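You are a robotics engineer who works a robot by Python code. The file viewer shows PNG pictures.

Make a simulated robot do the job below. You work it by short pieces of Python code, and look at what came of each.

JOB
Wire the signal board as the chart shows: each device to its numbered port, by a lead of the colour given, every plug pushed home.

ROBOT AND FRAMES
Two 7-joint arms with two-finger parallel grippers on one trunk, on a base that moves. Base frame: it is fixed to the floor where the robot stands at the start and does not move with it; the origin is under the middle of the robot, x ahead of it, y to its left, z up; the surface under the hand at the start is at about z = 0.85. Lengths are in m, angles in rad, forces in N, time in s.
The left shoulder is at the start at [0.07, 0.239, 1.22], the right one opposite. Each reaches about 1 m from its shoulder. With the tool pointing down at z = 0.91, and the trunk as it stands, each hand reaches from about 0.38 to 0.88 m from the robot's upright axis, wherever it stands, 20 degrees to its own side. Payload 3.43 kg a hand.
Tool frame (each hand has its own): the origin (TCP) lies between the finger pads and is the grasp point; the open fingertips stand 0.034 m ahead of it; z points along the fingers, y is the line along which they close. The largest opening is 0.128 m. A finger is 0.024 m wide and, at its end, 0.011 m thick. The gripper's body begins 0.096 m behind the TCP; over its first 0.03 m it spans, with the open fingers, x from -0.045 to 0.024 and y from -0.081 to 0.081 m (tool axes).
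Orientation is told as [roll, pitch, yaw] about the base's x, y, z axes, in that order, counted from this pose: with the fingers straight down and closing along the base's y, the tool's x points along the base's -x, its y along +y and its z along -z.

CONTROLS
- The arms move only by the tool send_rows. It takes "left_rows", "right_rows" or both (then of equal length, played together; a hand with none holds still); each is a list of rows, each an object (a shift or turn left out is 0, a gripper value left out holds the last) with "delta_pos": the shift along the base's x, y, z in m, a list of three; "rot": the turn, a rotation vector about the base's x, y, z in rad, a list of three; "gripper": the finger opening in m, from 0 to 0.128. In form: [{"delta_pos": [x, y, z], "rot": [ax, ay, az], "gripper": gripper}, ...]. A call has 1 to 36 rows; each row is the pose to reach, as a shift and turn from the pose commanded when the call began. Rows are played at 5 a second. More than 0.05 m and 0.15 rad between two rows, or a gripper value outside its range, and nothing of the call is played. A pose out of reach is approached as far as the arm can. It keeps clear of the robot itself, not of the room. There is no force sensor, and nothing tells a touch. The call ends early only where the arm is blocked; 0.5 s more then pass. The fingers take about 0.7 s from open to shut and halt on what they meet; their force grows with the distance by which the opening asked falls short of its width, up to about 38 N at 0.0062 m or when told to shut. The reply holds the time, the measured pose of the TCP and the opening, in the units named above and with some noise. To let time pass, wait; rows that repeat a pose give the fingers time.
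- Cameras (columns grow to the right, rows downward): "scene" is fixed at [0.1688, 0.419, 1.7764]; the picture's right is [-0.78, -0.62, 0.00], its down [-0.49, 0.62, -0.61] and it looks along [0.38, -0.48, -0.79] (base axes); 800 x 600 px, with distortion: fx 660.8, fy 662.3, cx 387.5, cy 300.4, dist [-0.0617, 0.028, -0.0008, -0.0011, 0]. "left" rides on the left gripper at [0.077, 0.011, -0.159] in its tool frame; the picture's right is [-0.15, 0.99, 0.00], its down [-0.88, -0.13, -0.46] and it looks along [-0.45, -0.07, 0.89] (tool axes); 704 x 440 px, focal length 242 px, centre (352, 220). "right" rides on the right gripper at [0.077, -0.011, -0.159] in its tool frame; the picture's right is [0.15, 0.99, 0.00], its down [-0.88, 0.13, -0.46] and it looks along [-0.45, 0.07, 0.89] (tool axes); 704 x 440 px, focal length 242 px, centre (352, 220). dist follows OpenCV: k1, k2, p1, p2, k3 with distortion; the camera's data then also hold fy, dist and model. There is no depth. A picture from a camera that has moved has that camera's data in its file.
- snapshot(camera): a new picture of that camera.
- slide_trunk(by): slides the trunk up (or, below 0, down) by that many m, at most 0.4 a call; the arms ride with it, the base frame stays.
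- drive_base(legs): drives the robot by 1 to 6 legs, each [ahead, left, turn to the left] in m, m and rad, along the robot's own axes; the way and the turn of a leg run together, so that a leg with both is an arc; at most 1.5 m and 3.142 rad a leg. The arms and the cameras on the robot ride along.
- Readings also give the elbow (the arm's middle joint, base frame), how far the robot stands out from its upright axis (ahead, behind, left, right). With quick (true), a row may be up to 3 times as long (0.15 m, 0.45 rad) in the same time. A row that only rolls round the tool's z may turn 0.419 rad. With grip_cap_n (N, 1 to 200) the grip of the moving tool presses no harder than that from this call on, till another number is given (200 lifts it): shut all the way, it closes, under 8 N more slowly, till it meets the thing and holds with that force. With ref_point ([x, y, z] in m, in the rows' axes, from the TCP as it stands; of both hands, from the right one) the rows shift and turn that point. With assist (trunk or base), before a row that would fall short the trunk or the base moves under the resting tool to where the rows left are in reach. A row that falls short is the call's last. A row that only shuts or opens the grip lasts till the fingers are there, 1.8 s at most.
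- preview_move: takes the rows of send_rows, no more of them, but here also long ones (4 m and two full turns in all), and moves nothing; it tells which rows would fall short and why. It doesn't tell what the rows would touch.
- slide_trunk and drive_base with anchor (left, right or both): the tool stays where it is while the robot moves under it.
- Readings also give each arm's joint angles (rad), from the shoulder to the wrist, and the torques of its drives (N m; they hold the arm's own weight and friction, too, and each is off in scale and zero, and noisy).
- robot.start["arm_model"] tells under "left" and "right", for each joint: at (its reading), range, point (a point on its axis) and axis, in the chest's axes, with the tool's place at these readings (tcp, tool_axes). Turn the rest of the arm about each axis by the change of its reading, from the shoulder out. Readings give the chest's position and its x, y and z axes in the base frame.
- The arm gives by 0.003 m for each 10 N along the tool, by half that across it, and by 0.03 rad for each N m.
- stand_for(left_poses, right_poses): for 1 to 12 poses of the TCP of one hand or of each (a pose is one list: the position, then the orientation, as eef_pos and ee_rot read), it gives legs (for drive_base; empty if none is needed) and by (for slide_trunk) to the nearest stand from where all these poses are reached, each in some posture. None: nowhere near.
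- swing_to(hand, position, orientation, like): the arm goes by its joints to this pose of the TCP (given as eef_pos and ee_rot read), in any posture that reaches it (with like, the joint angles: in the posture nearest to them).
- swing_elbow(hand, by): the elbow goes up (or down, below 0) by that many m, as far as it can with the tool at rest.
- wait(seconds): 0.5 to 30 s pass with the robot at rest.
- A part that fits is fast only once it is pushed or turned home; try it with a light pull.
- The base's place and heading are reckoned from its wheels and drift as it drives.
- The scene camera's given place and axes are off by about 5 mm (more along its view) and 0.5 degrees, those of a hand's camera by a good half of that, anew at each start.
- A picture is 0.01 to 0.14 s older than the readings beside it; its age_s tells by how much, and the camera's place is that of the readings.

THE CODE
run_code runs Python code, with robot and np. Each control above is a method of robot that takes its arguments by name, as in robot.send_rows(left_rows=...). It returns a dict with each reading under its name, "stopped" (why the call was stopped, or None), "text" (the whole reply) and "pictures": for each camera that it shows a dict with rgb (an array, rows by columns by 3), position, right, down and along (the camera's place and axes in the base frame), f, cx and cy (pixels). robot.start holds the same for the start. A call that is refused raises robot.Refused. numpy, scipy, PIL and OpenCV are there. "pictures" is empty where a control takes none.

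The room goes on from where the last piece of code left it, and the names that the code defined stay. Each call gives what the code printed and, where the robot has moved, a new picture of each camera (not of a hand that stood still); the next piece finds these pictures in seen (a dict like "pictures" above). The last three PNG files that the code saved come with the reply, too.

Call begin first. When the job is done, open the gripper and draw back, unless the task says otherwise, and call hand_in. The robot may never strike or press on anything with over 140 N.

Request:
begin()

```text
The code runs in /workdir/runs/start0.
clock: 0.0
left_eef_pos: [0.639, 0.1831, 1.1123]
left_ee_rot: [-0.001, 0.003, 0.0]
left_width: 0.1277
left_joint angles: [1.635, 0.579, -1.312, 1.611, -1.504, 1.861, -2.093]
left_joint torques: [27.23, 1.01, 10.77, -0.1, -0.19, -0.21, 0.0]
left_elbow: [0.4417, 0.4484, 1.2528]
right_eef_pos: [0.4649, -0.2358, 1.0779]
right_ee_rot: [0.001, 0.003, 0.0]
right_width: 0.128
right_joint angles: [1.487, 0.857, -1.154, 2.236, 1.747, -1.881, 1.395]
right_joint torques: [19.98, 0.47, 8.86, -1.9, 0.02, -0.12, -0.06]
right_elbow: [0.3725, -0.5462, 1.2112]
trunk travel left (down, up): [-0.7, 0.24]
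robot x, y, heading: [-0.0, 0.0003, -0.001]
stands out: [0.692, 0.299, 0.528, 0.624]
chest position: [0.005, -0.0002, 1.2183]
chest axes: [[1.0, 0.0, -0.0043], [0.0, 1.0, 0.0004], [0.0043, -0.0004, 1.0]]
at 0 s; pictures: scene, right, left
```

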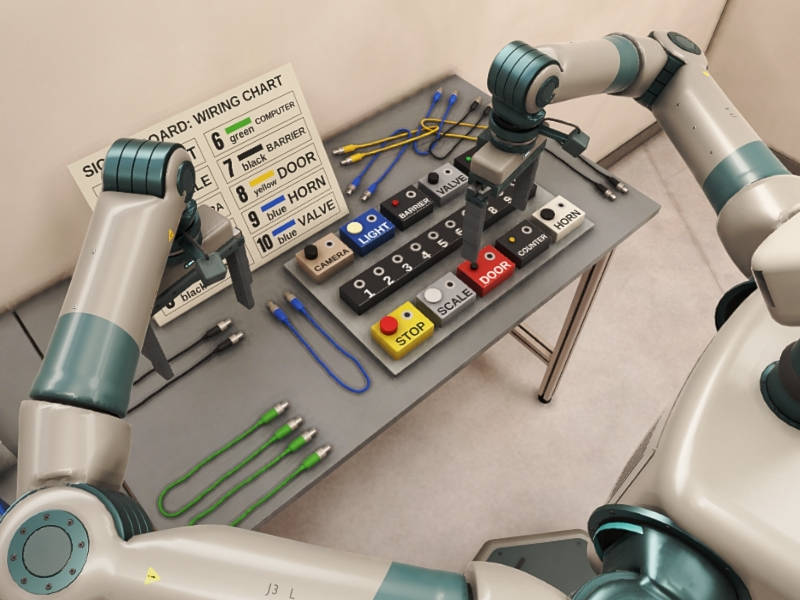

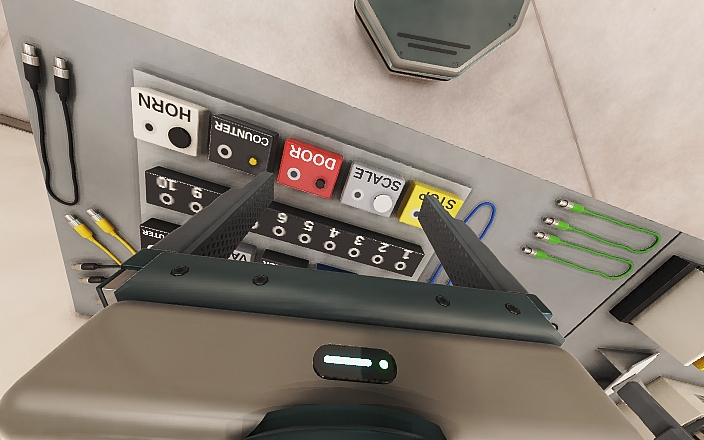

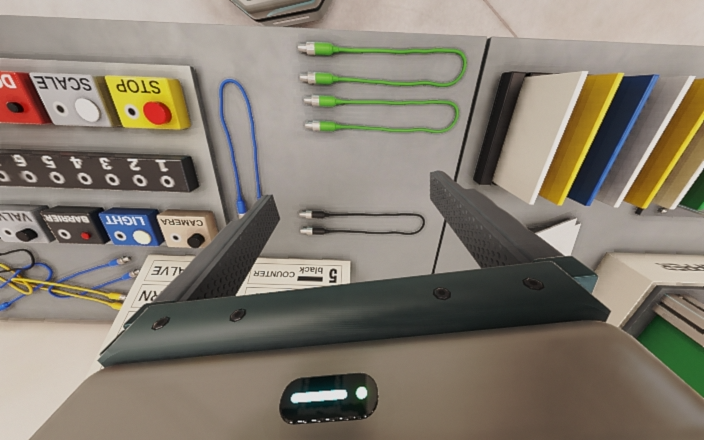

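```python
import numpy as np, cv2, json, os
from PIL import Image
s=robot.start
print(s.keys())
for k,v in s.items():
    if k not in('pictures','text'): print(k,v)
for k,p in s['pictures'].items():
    print(k,{a:b for a,b in p.items() if a!='rgb'},p['rgb'].shape)
im=s['pictures']['scene']['rgb']
Image.fromarray(im).crop((50,40,670,420)).resize((1860,1140),Image.LANCZOS).save('a.png')
print([m for m in dir(robot) if not m.startswith('_')])
```

```text
dict_keys(['stopped', 'text', 'clock', 'left_eef_pos', 'left_ee_rot', 'left_width', 'left_joint angles', 'left_joint torques', 'left_elbow', 'right_eef_pos', 'right_ee_rot', 'right_width', 'right_joint angles', 'right_joint torques', 'right_elbow', 'trunk travel left (down, up)', 'robot x, y, heading', 'stands out', 'chest position', 'chest axes', 'pictures', 'arm_model'])
stopped None
clock 0.0
left_eef_pos [0.639, 0.1831, 1.1123]
left_ee_rot [-0.001, 0.003, 0.0]
left_width 0.1277
left_joint angles [1.635, 0.579, -1.312, 1.611, -1.504, 1.861, -2.093]
left_joint torques [27.23, 1.01, 10.77, -0.1, -0.19, -0.21, 0.0]
left_elbow [0.4417, 0.4484, 1.2528]
right_eef_pos [0.4649, -0.2358, 1.0779]
right_ee_rot [0.001, 0.003, 0.0]
right_width 0.128
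right_joint angles [1.487, 0.857, -1.154, 2.236, 1.747, -1.881, 1.395]
right_joint torques [19.98, 0.47, 8.86, -1.9, 0.02, -0.12, -0.06]
right_elbow [0.3725, -0.5462, 1.2112]
trunk travel left (down, up) [-0.7, 0.24]
robot x, y, heading [-0.0, 0.0003, -0.001]
stands out [0.692, 0.299, 0.528, 0.624]
chest position [0.005, -0.0002, 1.2183]
chest axes [[1.0, 0.0, -0.0043], [0.0, 1.0, 0.0004], [0.0043, -0.0004, 1.0]]
arm_model {'left': {'at': [1.6359, 0.57927, -1.31179, 1.61164, -1.5043, 1.86087, -2.09335], 'range': [[-1.15192, 2.96706], [-0.40143, 2.56563], [-2.56563, 2.56563], [0.03491, 2.51327], [-2.86234, 2.86234], [-2.00713, 2.00713], [-3.00197, 3.00197]], 'point': [[0.0648, 0.1637, 0.0006], [0.0648, 0.2399, 0.0006], [0.1721, 0.3102, 0.008], [0.4391, 0.448, 0.0349], [0.5182, 0.3753, 0.0684], [0.6271, 0.1852, 0.1347], [0.6275, 0.1852, 0.0798]], 'axis': [[0.0, -1.0, 0.0004], [-0.0694, 0.0004, 0.9976], [-0.8348, -0.5475, -0.0579], [0.2069, -0.2147, -0.9545], [-0.4757, 0.8305, -0.2899], [0.8668, 0.4986, 0.0062], [-0.0074, 0.0004, 1.0]], 'slides': [False, False, False, False, False, False, False], 'tcp': [0.6288, 0.1851, -0.1012], 'tool_axes': [[-1.0, 0.0005, -0.0074], [0.0005, 1.0, -0.0004], [0.0074, -0.0004, -1.0]]}, 'right': {'at': [1.4872, 0.85678, -1.15349, 2.23542, 1.74742, -1.88181, 1.39452], 'range': [[-1.15192, 2.96706], [-0.40143, 2.56563], [-2.56563, 2.56563], [0.03491, 2.51327], [-2.86234, 2.86234], [-2.00713, 2.00713], [-3.00197, 3.00197]], 'point': [[0.0648, -0.1629, 0.0007], [0.0648, -0.239, 0.0007], [0.1487, -0.3361, -0.0059], [0.368, -0.5432, -0.01], [0.417, -0.4496, 0.0287], [0.4548, -0.235, 0.0989], [0.4552, -0.2351, 0.0439]], 'axis': [[0.0, -1.0, 0.0004], [-0.0793, -0.0004, -0.9968], [0.6528, -0.7557, -0.0517], [-0.2328, -0.2651, 0.9357], [0.1648, 0.9375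, 0.3066], [0.9845, -0.1755, 0.0073], [0.0073, -0.0008, -1.0]], 'slides': [False, False, False, False, False, False, False], 'tcp': [0.4565, -0.2352, -0.1371], 'tool_axes': [[-1.0, 0.0002, -0.0073], [0.0002, 1.0, -0.0008], [0.0073, -0.0008, -1.0]]}}
scene {'position': array([0.1688, 0.419 , 1.7764]), 'right': array([-0.7842, -0.6205,  0.    ]), 'down': array([-0.493 ,  0.623 , -0.6073]), 'along': array([ 0.3768, -0.4762, -0.7945]), 'f': 660.8, 'cx': 387.5, 'cy': 300.4, 'fy': 662.3, 'dist': array([-0.0617,  0.028 , -0.0008, -0.0011,  0.    ]), 'model': 'radial', 'age_s': 0.02} (600, 800, 3)
right {'position': array([ 0.3882, -0.2465,  1.2354]), 'right': array([-1.462e-01,  9.892e-01,  3.000e-04]), 'down': array([0.8813, 0.1301, 0.4542]), 'along': array([ 0.4493,  0.0668, -0.8909]), 'f': 242.0, 'cx': 352.0, 'cy': 220.0, 'age_s': 0.047} (440, 704, 3)
left {'position': array([0.5619, 0.1953, 1.272 ]), 'right': array([1.475e-01, 9.891e-01, 9.000e-04]), 'down': array([ 0.8809, -0.1318,  0.4547]), 'along': array([ 0.4498, -0.0663, -0.8907]), 'f': 242.0, 'cx': 352.0, 'cy': 220.0, 'age_s': 0.037} (440, 704, 3)
['Refused', 'start']
at 0 s; pictures: a.png
```

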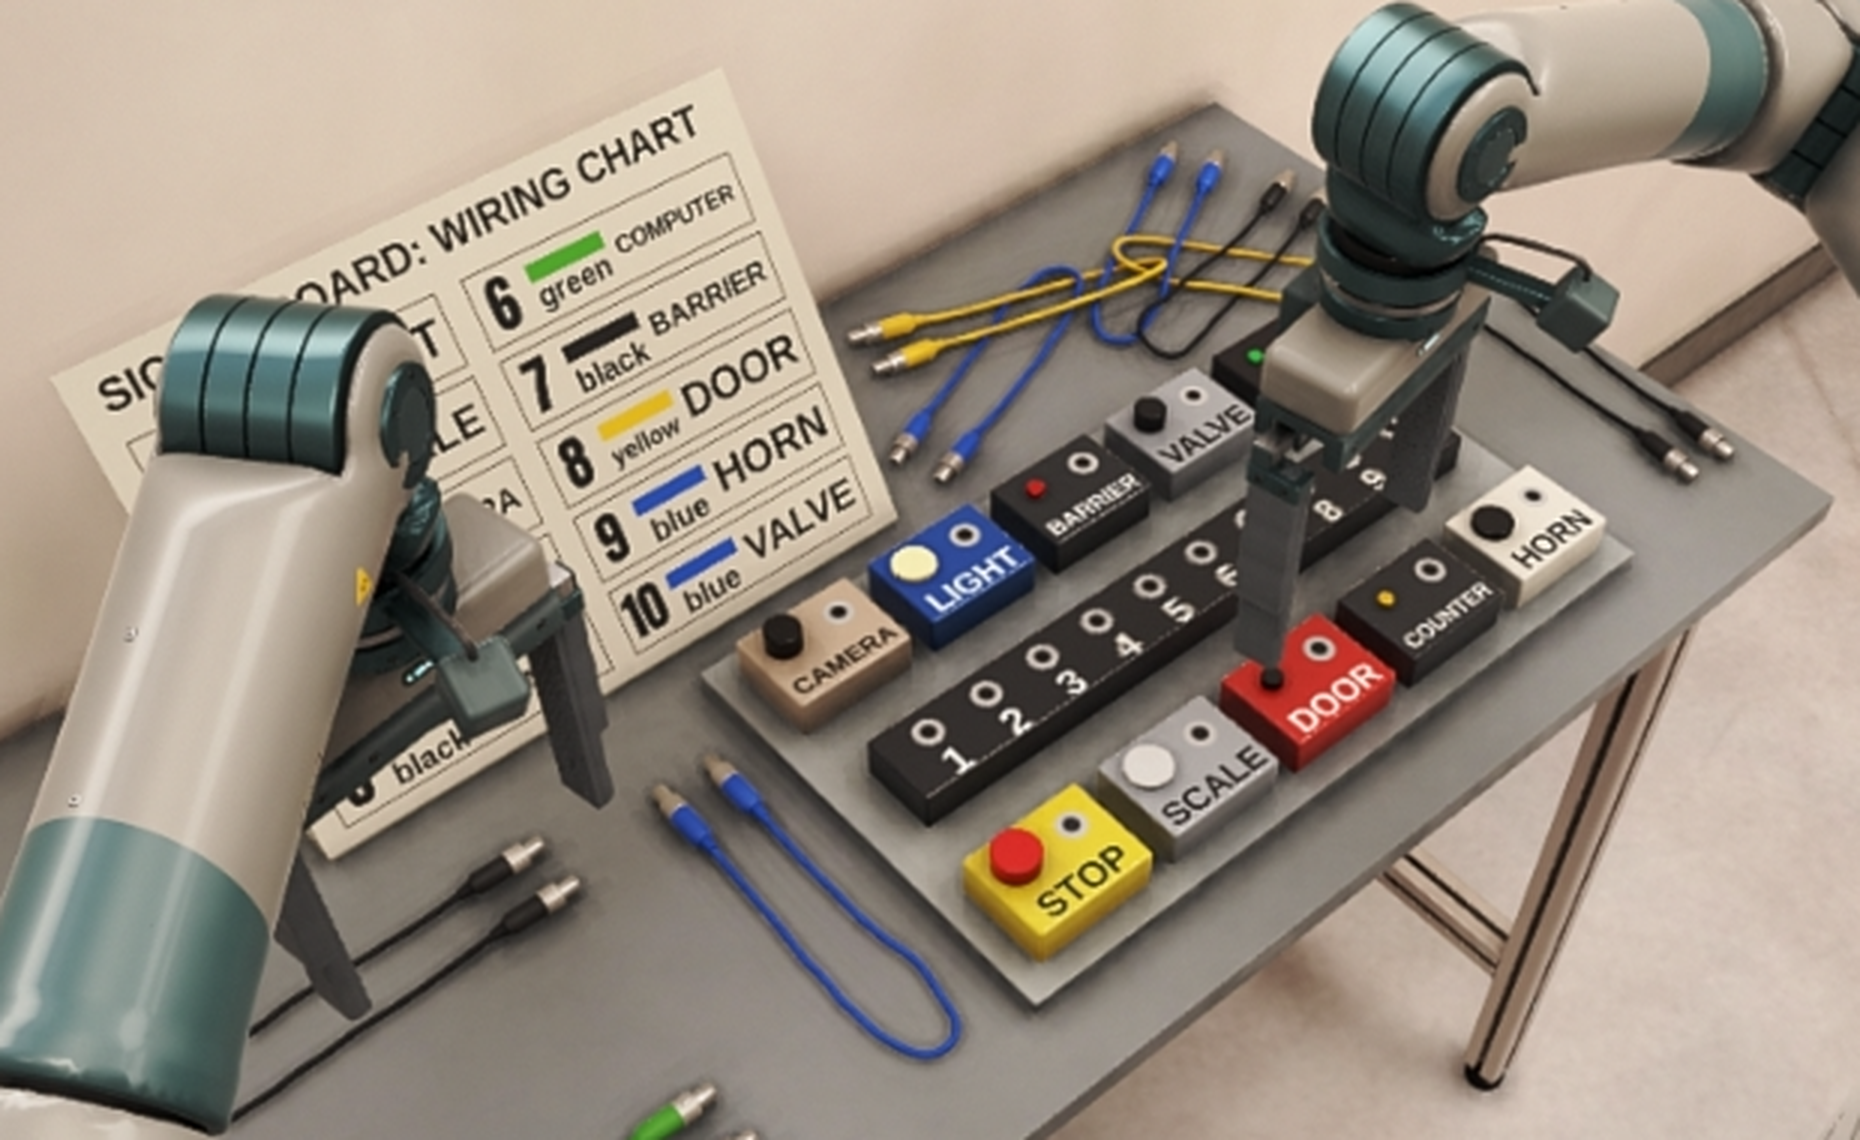

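```python
import time
lib = r'''
import numpy as np, cv2, time
from PIL import Image, ImageDraw
from scipy.spatial.transform import Rotation as Rot
R0=np.diag([-1.,1,-1])
def rpy2R(r): return Rot.from_euler('xyz',r).as_matrix()@R0
def R2rpy(R): return Rot.from_matrix(R@R0).as_euler('xyz')
def unit(v):
    v=np.array(v,float); return v/np.linalg.norm(v)
def proj(c,P):
    P=np.atleast_2d(np.array(P,float))-c['position']
    x=P@c['right'];y=P@c['down'];z=P@c['along']
    x=x/z;y=y/z
    if 'dist' in c and c['dist'] is not None:
        k1,k2,p1,p2,k3=c['dist'];r2=x*x+y*y;f=1+k1*r2+k2*r2*r2+k3*r2**3
        x,y=x*f+2*p1*x*y+p2*(r2+2*x*x),y*f+p1*(r2+2*y*y)+2*p2*x*y
    return np.squeeze(np.stack([c['cx']+c['f']*x,c['cy']+c.get('fy',c['f'])*y],-1))
def ray(c,uv):
    K=np.array([[c['f'],0,c['cx']],[0,c.get('fy',c['f']),c['cy']],[0,0,1.]])
    d=np.array(c['dist'],float) if 'dist' in c else np.zeros(5)
    x,y=cv2.undistortPoints(np.array([[uv]],float),K,d)[0,0]
    return unit(c['right']*x+c['down']*y+c['along'])
def onz(c,uv,z):
    d=ray(c,uv);return c['position']+d*(z-c['position'][2])/d[2]
def tri(obs):
    A=np.zeros((3,3));b=np.zeros(3)
    for c,uv in obs:
        d=ray(c,uv);M=np.eye(3)-np.outer(d,d);A+=M;b+=M@c['position']
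    P=np.linalg.solve(A,b)
    return P,[np.round(proj(c,P)-np.array(uv),1) for c,uv in obs]
def crop(c,box,s,name,grid=20,marks=None):
    im=Image.fromarray(c['rgb'] if isinstance(c,dict) else c).crop(box)
    im=im.resize((int(im.width*s),int(im.height*s)),Image.BICUBIC)
    d=ImageDraw.Draw(im)
    if grid:
        for x in range((box[0]//grid+1)*grid,box[2],grid):
            X=(x+.5-box[0])*s; d.line([X,0,X,8],fill=(255,0,0)); d.text((X+2,8),str(x),fill=(255,0,0))
        for y in range((box[1]//grid+1)*grid,box[3],grid):
            Y=(y+.5-box[1])*s; d.line([0,Y,8,Y],fill=(255,0,0)); d.text((10,Y-5),str(y),fill=(255,0,0))
    if marks is not None:
        for m in marks:
            X=(m[0]+.5-box[0])*s;Y=(m[1]+.5-box[1])*s
            d.line([X-5,Y,X+5,Y],fill=(255,0,255));d.line([X,Y-5,X,Y+5],fill=(255,0,255))
    if name: im.save(name)
    return im
def ortho(c,z,xr,yr,res,name=None,grid=0.05):
    # top view: up=+x, left=+y
    xs=np.arange(xr[1],xr[0],-res);ys=np.arange(yr[1],yr[0],-res)
    X,Y=np.meshgrid(xs,ys,indexing='ij')
    uv=proj(c,np.stack([X.ravel(),Y.ravel(),np.full(X.size,z)],-1)).reshape(*X.shape,2).astype(np.float32)
    im=Image.fromarray(cv2.remap(c['rgb'],uv[...,0],uv[...,1],cv2.INTER_CUBIC))
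    d=ImageDraw.Draw(im)
    if grid:
        gx=np.arange(np.ceil(xr[0]/grid),xr[1]/grid)*grid;gy=np.arange(np.ceil(yr[0]/grid),yr[1]/grid)*grid
        for x in gx: d.text((2,(xr[1]-x)/res-5),'%.2f'%x,fill=(255,0,0))
        for y in gy: d.text(((yr[1]-y)/res-10,2),'%.2f'%y,fill=(255,0,0))
        for x in gx:
            for y in gy:
                a=(yr[1]-y)/res;b=(xr[1]-x)/res
                d.line([a-2,b,a+2,b],fill=(255,0,0));d.line([a,b-2,a,b+2],fill=(255,0,0))
    if name: im.save(name)
    return im
'''
open('lib.py','w').write(lib); exec(lib)
np.set_printoptions(precision=4,suppress=True,linewidth=160)
last=dict(robot.start)
CMD={h:[np.array(last[h+'_eef_pos']),rpy2R([0,0,0])] for h in('left','right')}
def upd(r):
    global last
    last=r
    if r.get('stopped'): print('STOPPED:',r['stopped'])
    return r
def meas(h,r=None):
    r=r or last
    return np.array(r[h+'_eef_pos']),rpy2R(r[h+'_ee_rot'])
def mkrows(p0,Ra,wps,step=0.04,astep=0.12):
    rows=[];p,R=p0,Ra
    for (p1,R1) in wps:
        p1=np.array(p1,float)
        rv=Rot.from_matrix(R1@R.T).as_rotvec()
        n=max(1,int(np.ceil(max(np.linalg.norm(p1-p)/step,np.linalg.norm(rv)/astep)-1e-9)))
        for i in range(1,n+1):
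            rows.append((p+(p1-p)*i/n,Rot.from_rotvec(rv*i/n).as_matrix()@R))
        p,R=p1,R1
    return rows
def rel(rows,p0,Ra):
    return [dict(delta_pos=(p-p0).tolist(),rot=Rot.from_matrix(R@Ra.T).as_rotvec().tolist()) for p,R in rows]
r=robot.preview_move(left_rows=[dict(delta_pos=[-0.15,0.35,0.05])]);print(r['text'])
r=upd(robot.send_rows(left_rows=rel(mkrows(*CMD['left'],[(CMD['left'][0]+[-0.15,0.35,0.05],R0)]),*CMD['left'])))
print(r['text']); print(r.keys())
```

```text
every row is in reach
clock: 3.4
left_eef_pos: [0.486, 0.5337, 1.1632]
left_ee_rot: [-0.001, 0.003, -0.002]
left_width: 0.1277
left_joint angles: [1.852, 1.332, -1.405, 1.78, -1.405, 1.983, -2.655]
left_joint torques: [15.55, -4.72, 10.39, -0.76, -0.14, -0.12, 0.01]
left_elbow: [0.195, 0.6499, 1.2613]
right_eef_pos: [0.4645, -0.2355, 1.079]
right_ee_rot: [0.001, 0.003, 0.0]
right_width: 0.128
right_joint angles: [1.487, 0.857, -1.154, 2.232, 1.747, -1.881, 1.391]
right_joint torques: [20.7, 0.46, 8.81, -1.44, 0.06, 0.03, -0.08]
right_elbow: [0.373, -0.5443, 1.2079]
left joints allow a turn about the tool's z of: [0.349, -5.585]
trunk travel left (down, up): [-0.7, 0.24]
robot x, y, heading: [-0.0, 0.0003, -0.001]
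stands out: [0.542, 0.299, 0.72, 0.622]
chest position: [0.003, 0.0011, 1.2203]
chest axes: [[1.0, 0.0001, -0.0033], [-0.0001, 1.0, -0.0008], [0.0033, 0.0008, 1.0]]
dict_keys(['stopped', 'text', 'clock', 'left_eef_pos', 'left_ee_rot', 'left_width', 'left_joint angles', 'left_joint torques', 'left_elbow', 'right_eef_pos', 'right_ee_rot', 'right_width', 'right_joint angles', 'right_joint torques', 'right_elbow', "left joints allow a turn about the tool's z of", 'trunk travel left (down, up)', 'robot x, y, heading', 'stands out', 'chest position', 'chest axes', 'pictures'])
at 3 s; pictures: scene, left
```

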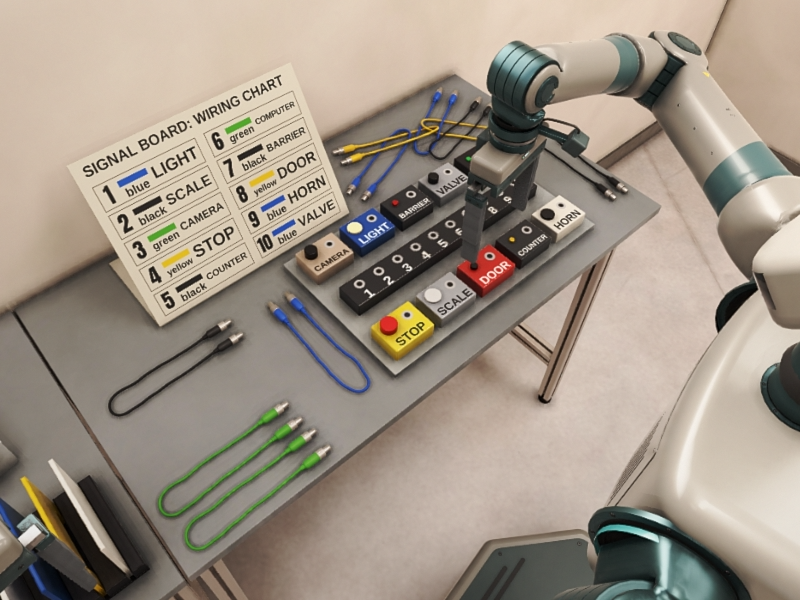

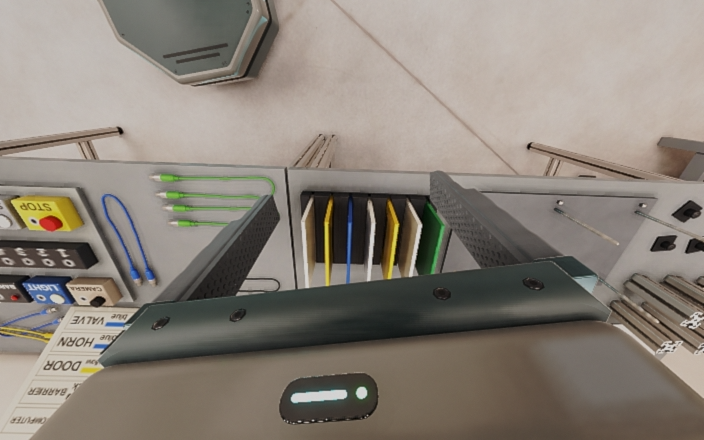

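```python
CMD['left'][0]=CMD['left'][0]+[-0.15,0.35,0.05]
def go(h,wps,step=0.04,astep=0.12,grip=None,hold=0,**kw):
    rows=mkrows(*CMD[h],wps,step,astep)
    rows+= [rows[-1]]*hold
    while rows:
        ch=rows[:36];rows=rows[36:]
        rr=rel(ch,*CMD[h])
        if grip is not None:
            for x in rr:x['gripper']=grip
        r=upd(robot.send_rows(**{h+'_rows':rr},**kw))
        CMD[h]=[ch[-1][0].copy(),ch[-1][1].copy()]
        p,R=meas(h)
        e=np.linalg.norm(p-CMD[h][0]);ea=np.linalg.norm(Rot.from_matrix(R@CMD[h][1].T).as_rotvec())
        if r['stopped'] or e>0.008 or ea>0.05:
            print('DEVIATION',e,ea,r['text']);raise RuntimeError('dev')
    return r
def pv(h,wps):
    rr=rel([(np.array(p,float),R) for p,R in wps],*CMD[h])
    t=robot.preview_move(**{h+'_rows':rr})['text'];return t
print(pv('right',[([0.36,-0.55,1.12],R0)]))
r=go('right',[([0.36,-0.55,1.12],R0)])
print(r['text'])
sc0=r['pictures']['scene']
ortho(sc0,0.85,(0.38,0.95),(-0.62,0.45),0.0006,'a.png')
```

```text
every row is in reach
clock: 6.4
left_eef_pos: [0.4847, 0.5329, 1.1637]
left_ee_rot: [-0.001, 0.003, 0.0]
left_width: 0.1277
left_joint angles: [1.885, 1.33, -1.449, 1.777, -1.401, 1.97, -2.658]
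left_joint torques: [15.36, -5.65, 10.39, -0.74, -0.19, -0.18, -0.02]
left_elbow: [0.1958, 0.6469, 1.2668]
right_eef_pos: [0.359, -0.55, 1.1209]
right_ee_rot: [0.001, 0.003, 0.0]
right_width: 0.128
right_joint angles: [1.574, 1.651, -1.157, 2.101, 1.791, -1.929, 0.489]
right_joint torques: [7.09, -0.17, 9.11, -1.5, 0.12, -0.13, -0.27]
right_elbow: [0.0658, -0.673, 1.2354]
right joints allow a turn about the tool's z of: [2.443, -3.491]
trunk travel left (down, up): [-0.7, 0.24]
robot x, y, heading: [-0.0, 0.0003, -0.001]
stands out: [0.542, 0.299, 0.719, 0.74]
chest position: [0.0024, -0.0001, 1.2195]
chest axes: [[1.0, -0.0001, -0.0023], [0.0001, 1.0, 0.0001], [0.0023, -0.0001, 1.0]]
Traceback (most recent call last):
  File "code3", line 24, in <module>
    sc0=r['pictures']['scene']
        ~~~~~~~~~~~~~^^^^^^^^^
KeyError: 'scene'
at 6 s; pictures: scene, right
```

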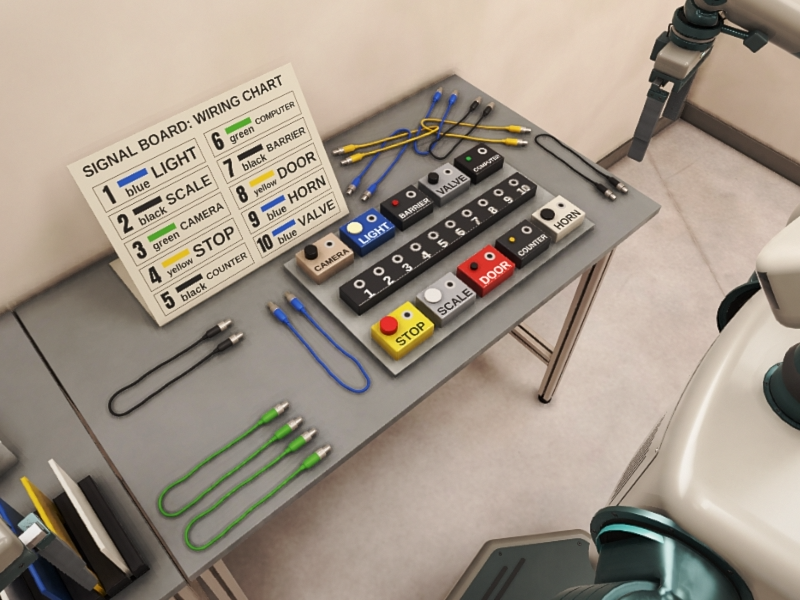

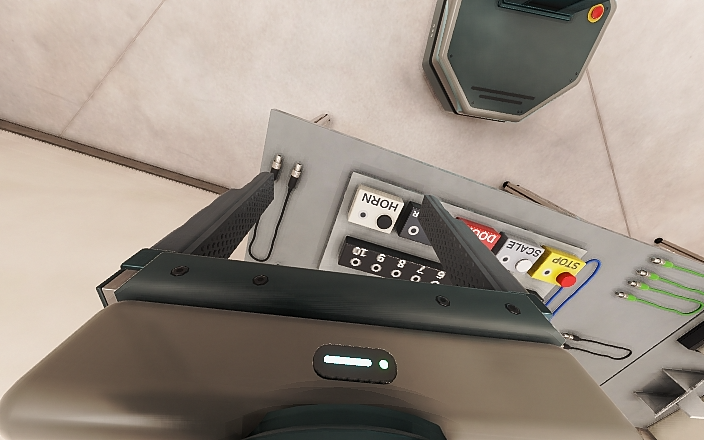

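```python
def snap(cam,n=1):
    cs=[]
    for i in range(n):
        r=upd(robot.snapshot(camera=cam));cs.append(r['pictures'][cam])
    c=dict(cs[-1])
    if n>1:
        c['rgb']=np.mean([x['rgb'] for x in cs],0).round().astype(np.uint8)
        for k in('position','right','down','along'):
            c[k]=np.mean([x[k] for x in cs],0)
    if cam!='scene' and cam+'_eef_pos' in r: c['tool']=meas(cam,r)
    return c
sc0=snap('scene',4)
print(last.keys())
ortho(sc0,0.85,(0.33,0.95),(-0.68,0.45),0.0006,'a.png')
crop(sc0,(270,60,680,400),4,'b.png')
```

```text
dict_keys(['stopped', 'text', 'taken', 'pictures'])
at 6 s; pictures: a.png, b.png
```

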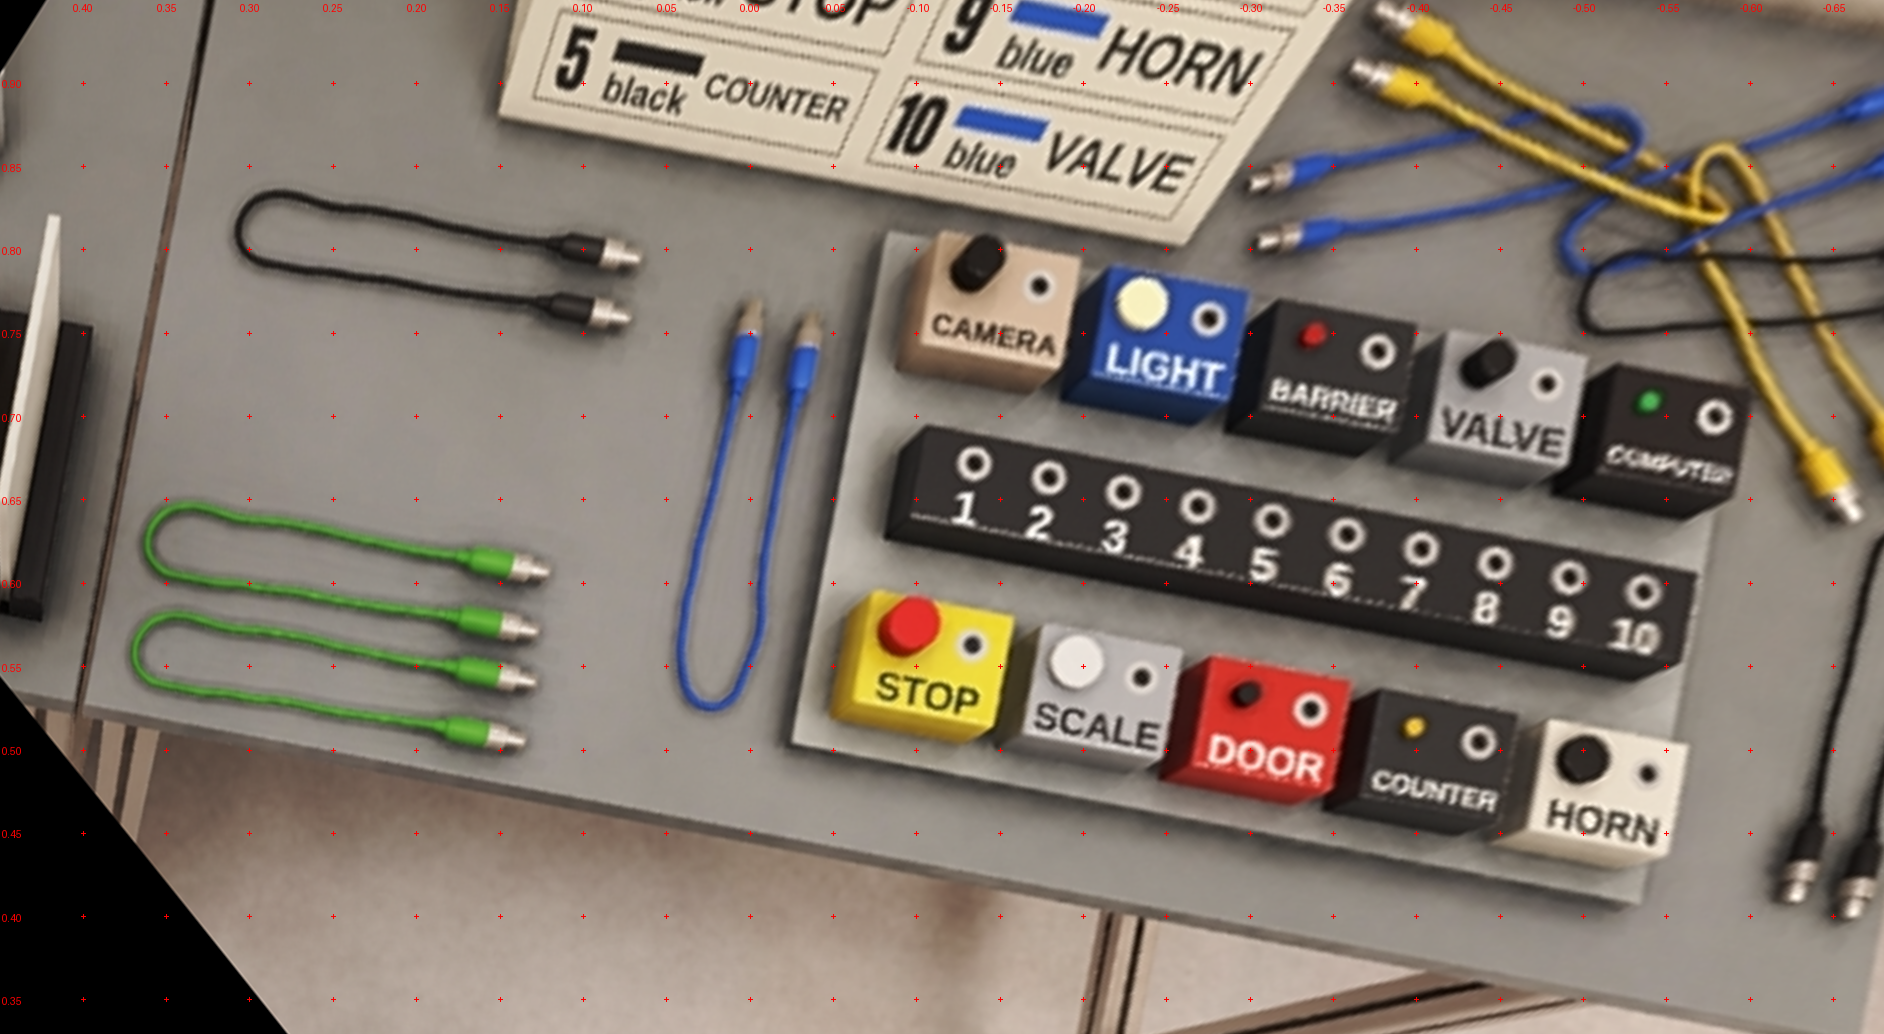

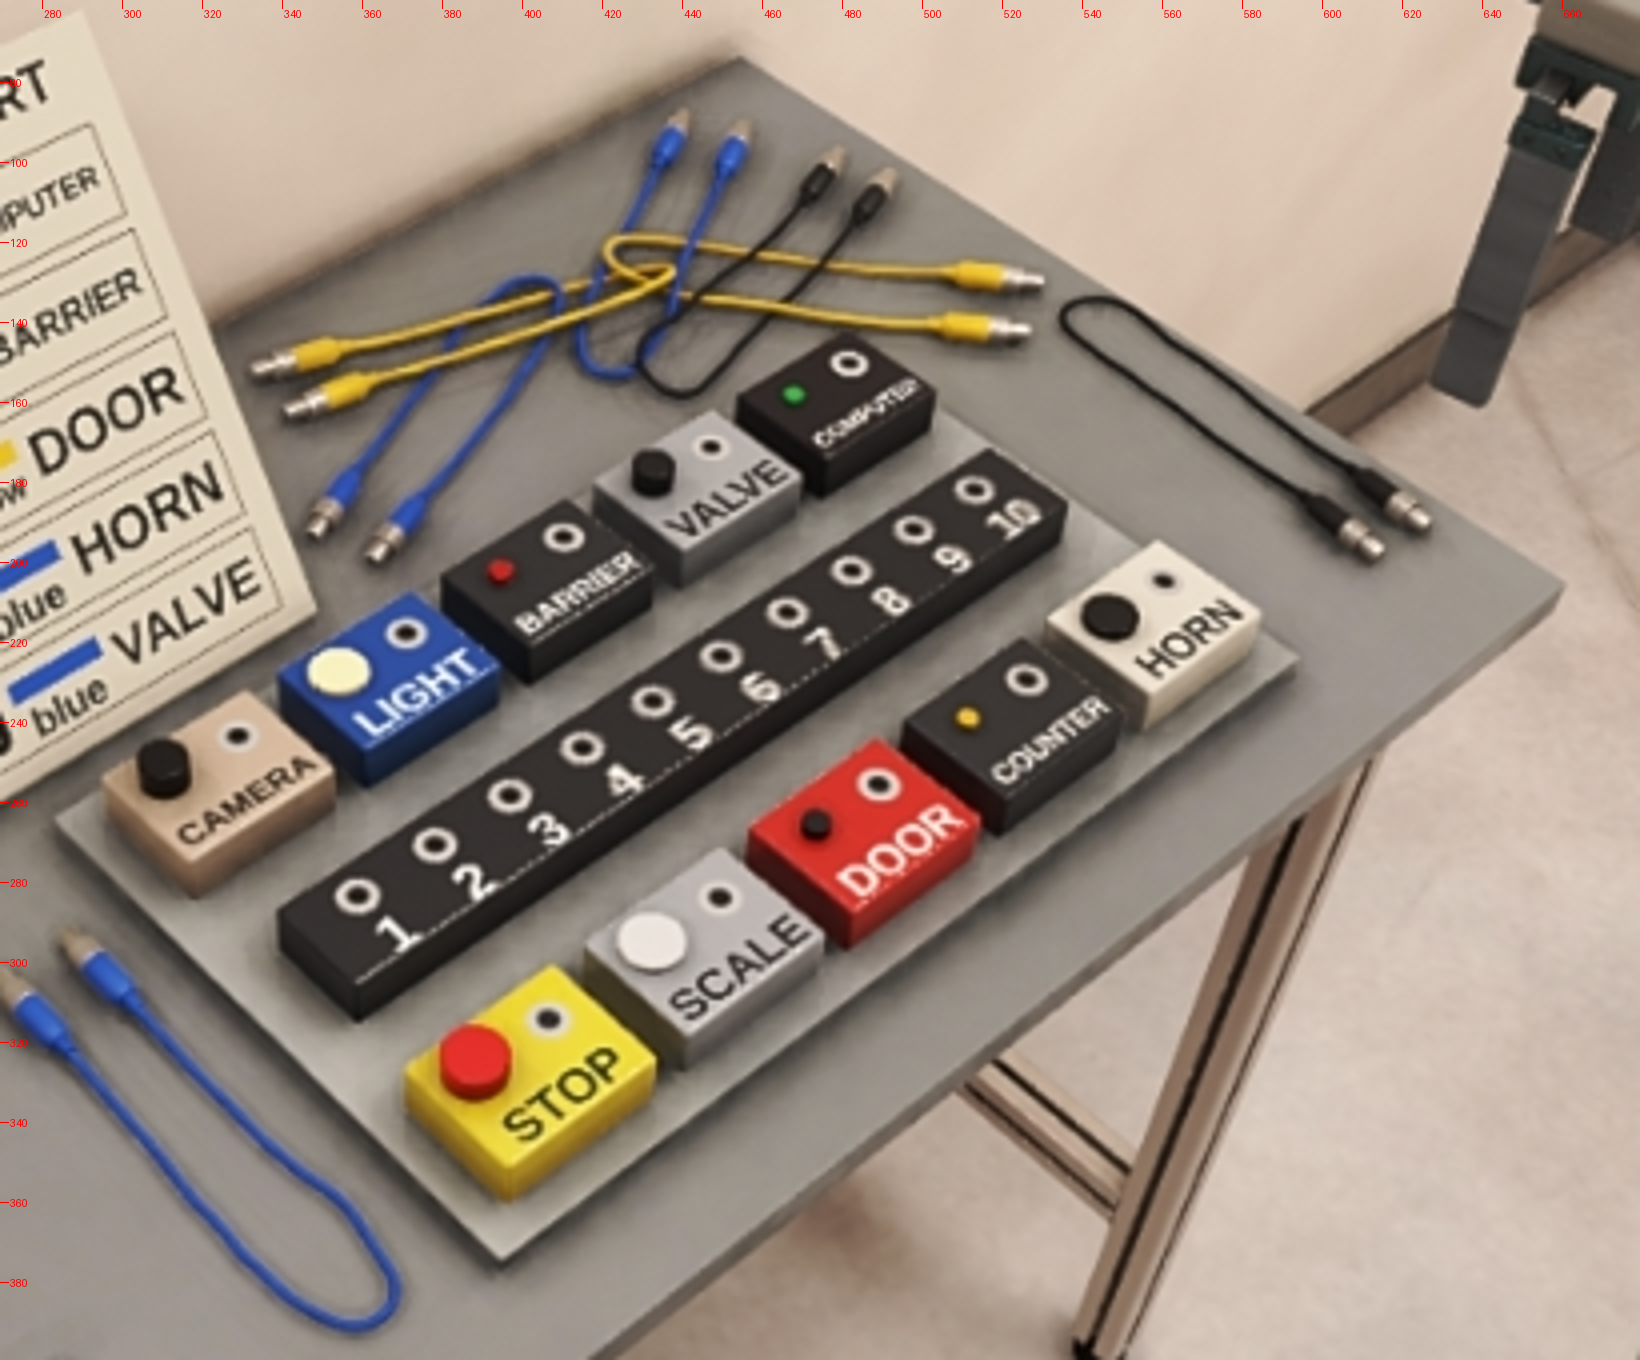

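```python
MOUNT={}
def snap(cam,n=1):
    cs=[robot.snapshot(camera=cam)['pictures'][cam] for i in range(n)]
    c=dict(cs[-1]);c['cam']=cam
    if n>1:
        c['rgb']=np.mean([x['rgb'] for x in cs],0).round().astype(np.uint8)
        for k in('position','right','down','along'):
            c[k]=np.mean([x[k] for x in cs],0)
    c['all']=[np.r_[x['position'],x['along']] for x in cs]
    return c
c=snap('right',6);print(np.array(c['all']))
for uv in [(600,168),(665,125),(690,115),(785,165)]:
    print(uv,onz(sc0,uv,0.0))
for uv in [(455,74),(660,205),(190,583),(15,312),(330,141)]:
    print('table',uv,onz(sc0,uv,0.85))
print('leg',onz(sc0,(544,400),0))
for i in range(3):
    r=upd(robot.wait(seconds=0.5));print(r['right_eef_pos'],r['right_ee_rot'],r['left_eef_pos'],r['left_ee_rot'],r['right_joint angles'],r['chest position'])
ortho(sc0,0.85,(0.33,1.1),(-0.85,-0.2),0.0006,'a.png')
```

```text
[[ 0.2806 -0.5606  1.2793  0.4488  0.066  -0.8912]
 [ 0.2806 -0.5606  1.2793  0.4488  0.066  -0.8912]
 [ 0.2806 -0.5606  1.2793  0.4488  0.066  -0.8912]
 [ 0.2806 -0.5606  1.2793  0.4488  0.066  -0.8912]
 [ 0.2806 -0.5606  1.2793  0.4488  0.066  -0.8912]
 [ 0.2806 -0.5606  1.2793  0.4488  0.066  -0.8912]]
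(600, 168) [ 0.7546 -1.7039  0.    ]
(665, 125) [ 0.6606 -2.1355  0.    ]
(690, 115) [ 0.6023 -2.2733  0.    ]
(785, 165) [ 0.1606 -2.2099  0.    ]
table (455, 74) [ 0.9057 -0.775   0.85  ]
table (660, 205) [ 0.3278 -0.6647  0.85  ]
table (190, 583) [0.5199 0.4032 0.85  ]
table (15, 312) [1.1083 0.2928 0.85  ]
table (330, 141) [ 0.9756 -0.3996  0.85  ]
leg [ 0.4001 -0.6427  0.    ]
[0.3589, -0.5501, 1.121] [0.001, 0.003, 0.0] [0.4846, 0.533, 1.1638] [-0.001, 0.003, 0.0] [1.574, 1.651, -1.157, 2.101, 1.791, -1.929, 0.489] [0.0024, -0.0001, 1.2195]
[0.3589, -0.5501, 1.121] [0.001, 0.003, 0.0] [0.4846, 0.533, 1.1638] [-0.001, 0.003, 0.0] [1.574, 1.651, -1.157, 2.101, 1.791, -1.929, 0.489] [0.0023, -0.0001, 1.2195]
[0.3589, -0.55, 1.121] [0.001, 0.003, 0.0] [0.4846, 0.533, 1.1638] [-0.001, 0.003, 0.0] [1.574, 1.651, -1.157, 2.101, 1.791, -1.929, 0.489] [0.0023, -0.0001, 1.2195]
at 8 s; pictures: scene, a.png
```

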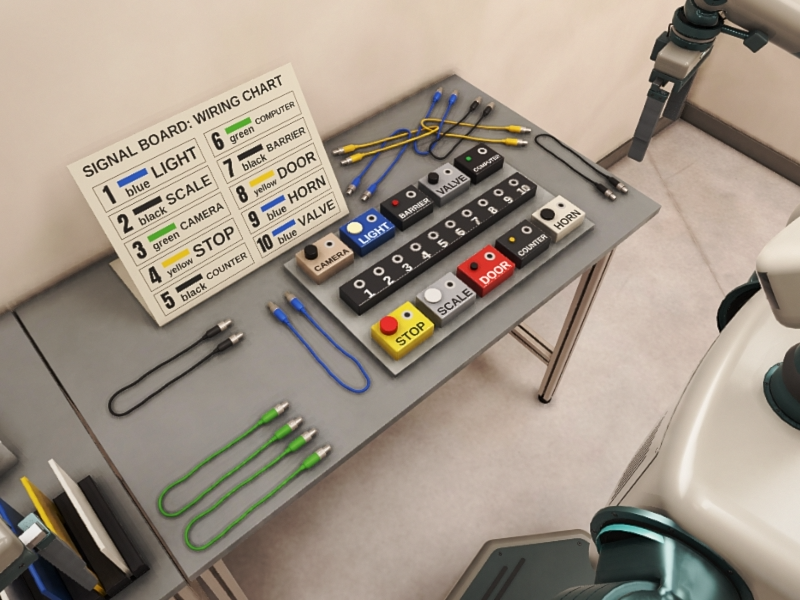

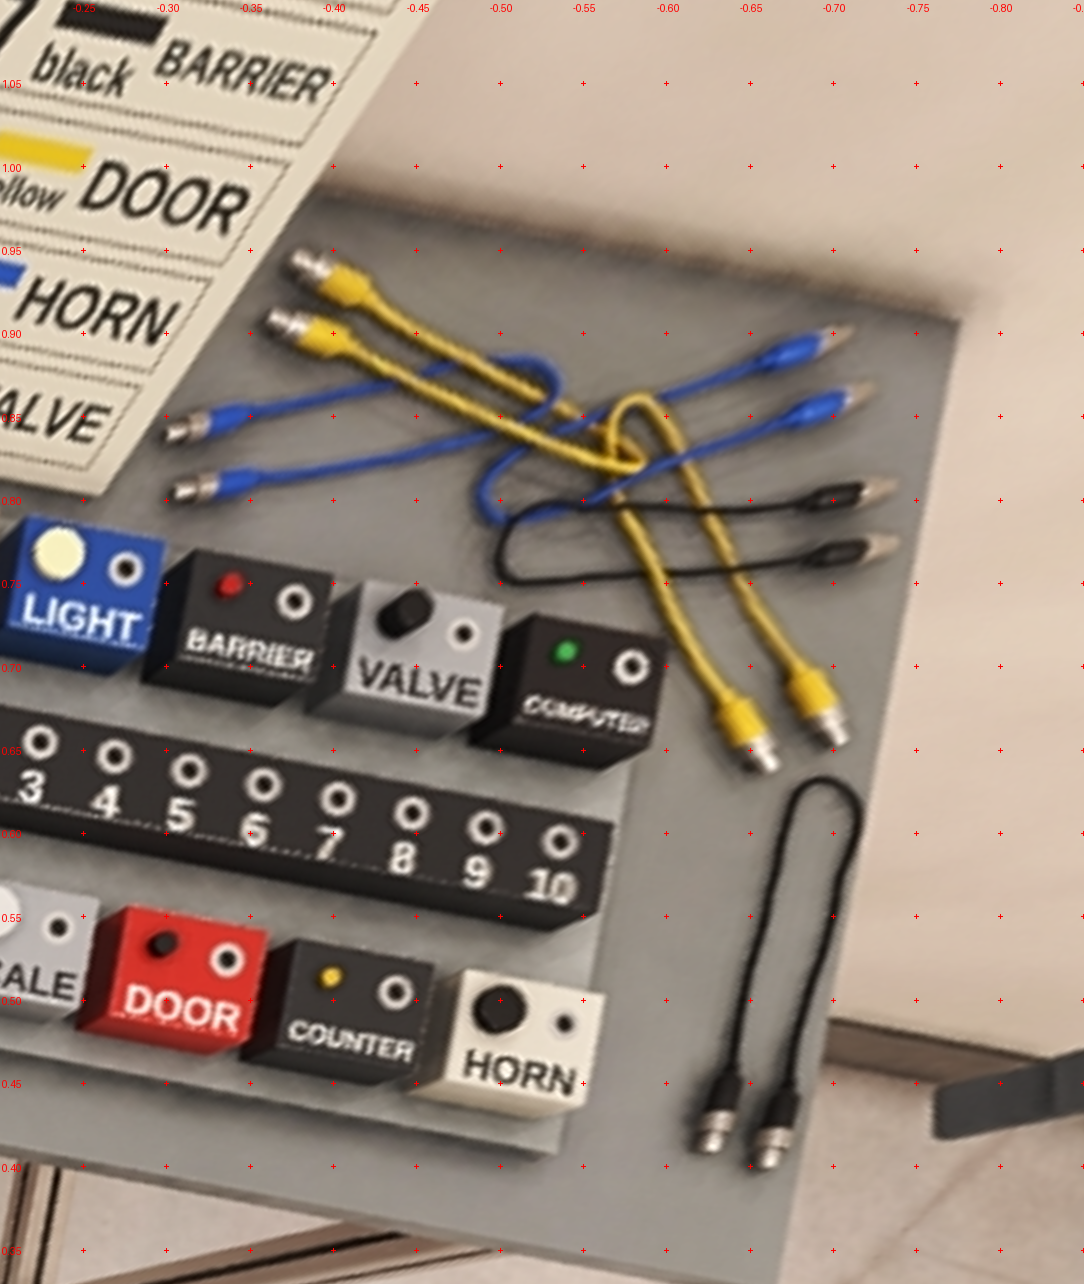

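```python
def sync():
    for h in('left','right'):
        p,R=meas(h);CMD[h]=[p,R]
r=upd(robot.drive_base(legs=[[0,0,-0.187],[0,-0.15,0]]))
print(r['text']);sync()
```

```text
clock: 10.8
left_eef_pos: [0.5473, 0.288, 1.163]
left_ee_rot: [-0.001, 0.003, -0.183]
left_width: 0.1277
left_joint angles: [1.885, 1.332, -1.45, 1.777, -1.401, 1.97, -2.656]
left_joint torques: [14.8, -5.43, 10.35, -0.89, -0.16, -0.24, -0.04]
left_elbow: [0.2853, 0.4537, 1.2635]
right_eef_pos: [0.2241, -0.7529, 1.1216]
right_ee_rot: [-0.001, -0.001, -0.184]
right_width: 0.128
right_joint angles: [1.574, 1.651, -1.155, 2.101, 1.792, -1.929, 0.49]
right_joint torques: [6.69, -1.15, 9.2, -1.82, -0.01, -0.08, -0.02]
right_elbow: [-0.0869, -0.8188, 1.2346]
trunk travel left (down, up): [-0.7, 0.24]
robot x, y, heading: [-0.0273, -0.1461, -0.183]
stands out: [0.541, 0.299, 0.719, 0.74]
chest position: [-0.0253, -0.1467, 1.2193]
chest axes: [[0.9829, -0.1842, -0.0023], [0.1842, 0.9829, -0.0003], [0.0023, -0.0001, 1.0]]
at 11 s; pictures: scene, right, left
```

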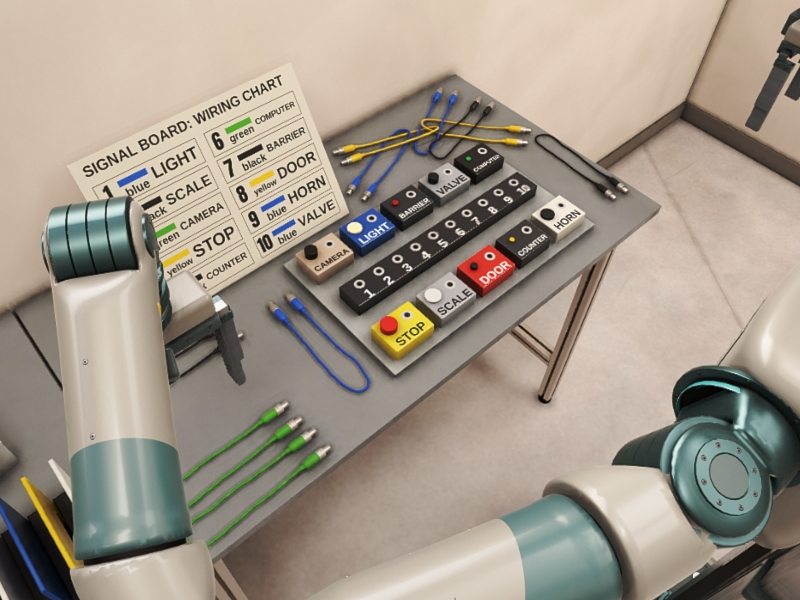

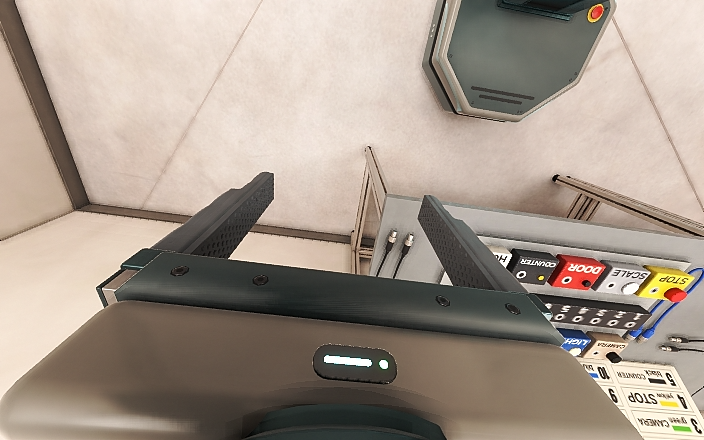

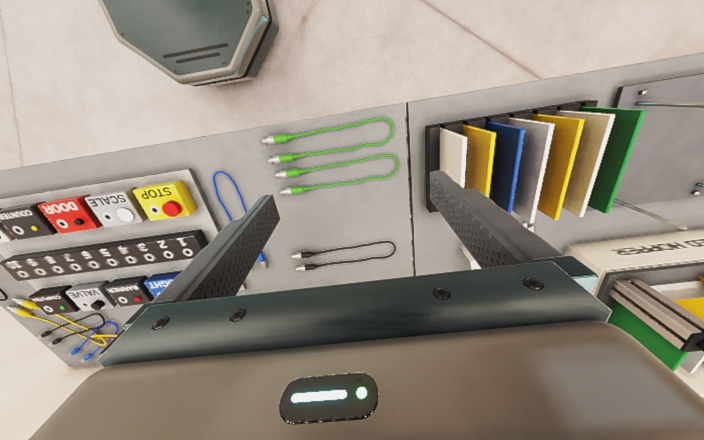

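```python
TH=-0.187
def Rz(a): return Rot.from_euler('z',a).as_matrix()
RT=Rz(TH)
def W(f,l,z): return RT@np.array([f,l,z],float)
def T(p): return np.array(p)@RT
def ori(az,t):
    az=np.radians(az);t=np.radians(t)
    d=RT@np.array([np.cos(az),np.sin(az),0]);up=np.array([0,0,1.])
    z=np.sin(t)*d-np.cos(t)*up;x=-np.cos(t)*d-np.sin(t)*up
    return np.stack([x,np.cross(z,x),z],1)
px={'1':(357,895),'2':(435,845),'3':(510,796),'4':(582,747),'5':(653,701),'6':(721,656),'7':(787,612),'8':(851,570),'9':(914,529),'10':(974,489),
'CAMERA':(237,736),'LIGHT':(406,633),'BARRIER':(563,537),'VALVE':(710,446),'COMPUTER':(849,363),'STOP':(548,1019),'SCALE':(720,898),'DOOR':(878,784),'COUNTER':(1026,679),'HORN':(1164,581)}
SCPX={k:np.array(v)/4+[270-.5,60-.5] for k,v in px.items()}
S={k:onz(sc0,v,0.89) for k,v in SCPX.items()}
for k in S: print(k,T(S[k]))
def look(h):
    r=upd(robot.wait(seconds=0.5))
    c=snap(h);c['tool']=meas(h);return c
CAL=[]
r=go('left',[(W(0.66,-0.02,1.08),ori(0,0))])
CAL.append(look('left'));print(last['text'])
r=go('left',[(W(0.70,-0.10,1.00),ori(0,0))])
CAL.append(look('left'))
crop(CAL[-1],(0,0,704,300),2.5,'a.png',marks=[proj(CAL[-1],p) for p in S.values()])
```

```text
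1 [0.6603 0.0123 0.89  ]
2 [ 0.6596 -0.0312  0.89  ]
3 [ 0.6593 -0.0747  0.89  ]
4 [ 0.6599 -0.1185  0.89  ]
5 [ 0.6594 -0.1621  0.89  ]
6 [ 0.6594 -0.2055  0.89  ]
7 [ 0.6596 -0.249   0.89  ]
8 [ 0.6595 -0.2922  0.89  ]
9 [ 0.6591 -0.3358  0.89  ]
10 [ 0.6593 -0.3791  0.89  ]
CAMERA [ 0.767  -0.0052  0.89  ]
LIGHT [ 0.7664 -0.1045  0.89  ]
BARRIER [ 0.7661 -0.2032  0.89  ]
VALVE [ 0.7665 -0.3023  0.89  ]
COMPUTER [ 0.7653 -0.4006  0.89  ]
STOP [ 0.5573 -0.0057  0.89  ]
SCALE [ 0.5566 -0.1047  0.89  ]
DOOR [ 0.5571 -0.2035  0.89  ]
COUNTER [ 0.5568 -0.3021  0.89  ]
HORN [ 0.5565 -0.4007  0.89  ]
clock: 14.9
left_eef_pos: [0.6462, -0.1427, 1.0795]
left_ee_rot: [0.001, 0.003, -0.183]
left_width: 0.1277
left_joint angles: [1.71, 0.468, -1.527, 1.506, -1.452, 1.682, -2.093]
left_joint torques: [28.56, 0.29, 11.01, -0.57, -0.2, -0.21, -0.01]
left_elbow: [0.5028, 0.1658, 1.2767]
right_eef_pos: [0.2233, -0.7538, 1.1201]
right_ee_rot: [0.001, -0.001, -0.184]
right_width: 0.128
right_joint angles: [1.576, 1.651, -1.152, 2.105, 1.794, -1.932, 0.494]
right_joint torques: [7.02, -0.37, 8.73, -1.74, 0.05, -0.08, -0.16]
right_elbow: [-0.0869, -0.8188, 1.2346]
trunk travel left (down, up): [-0.7, 0.24]
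robot x, y, heading: [-0.0273, -0.146, -0.183]
stands out: [0.715, 0.299, 0.475, 0.742]
chest position: [-0.0244, -0.1482, 1.2188]
chest axes: [[0.9829, -0.1843, -0.0033], [0.1843, 0.9829, 0.0015], [0.003, -0.0021, 1.0]]
at 17 s; pictures: scene, left, a.png
```

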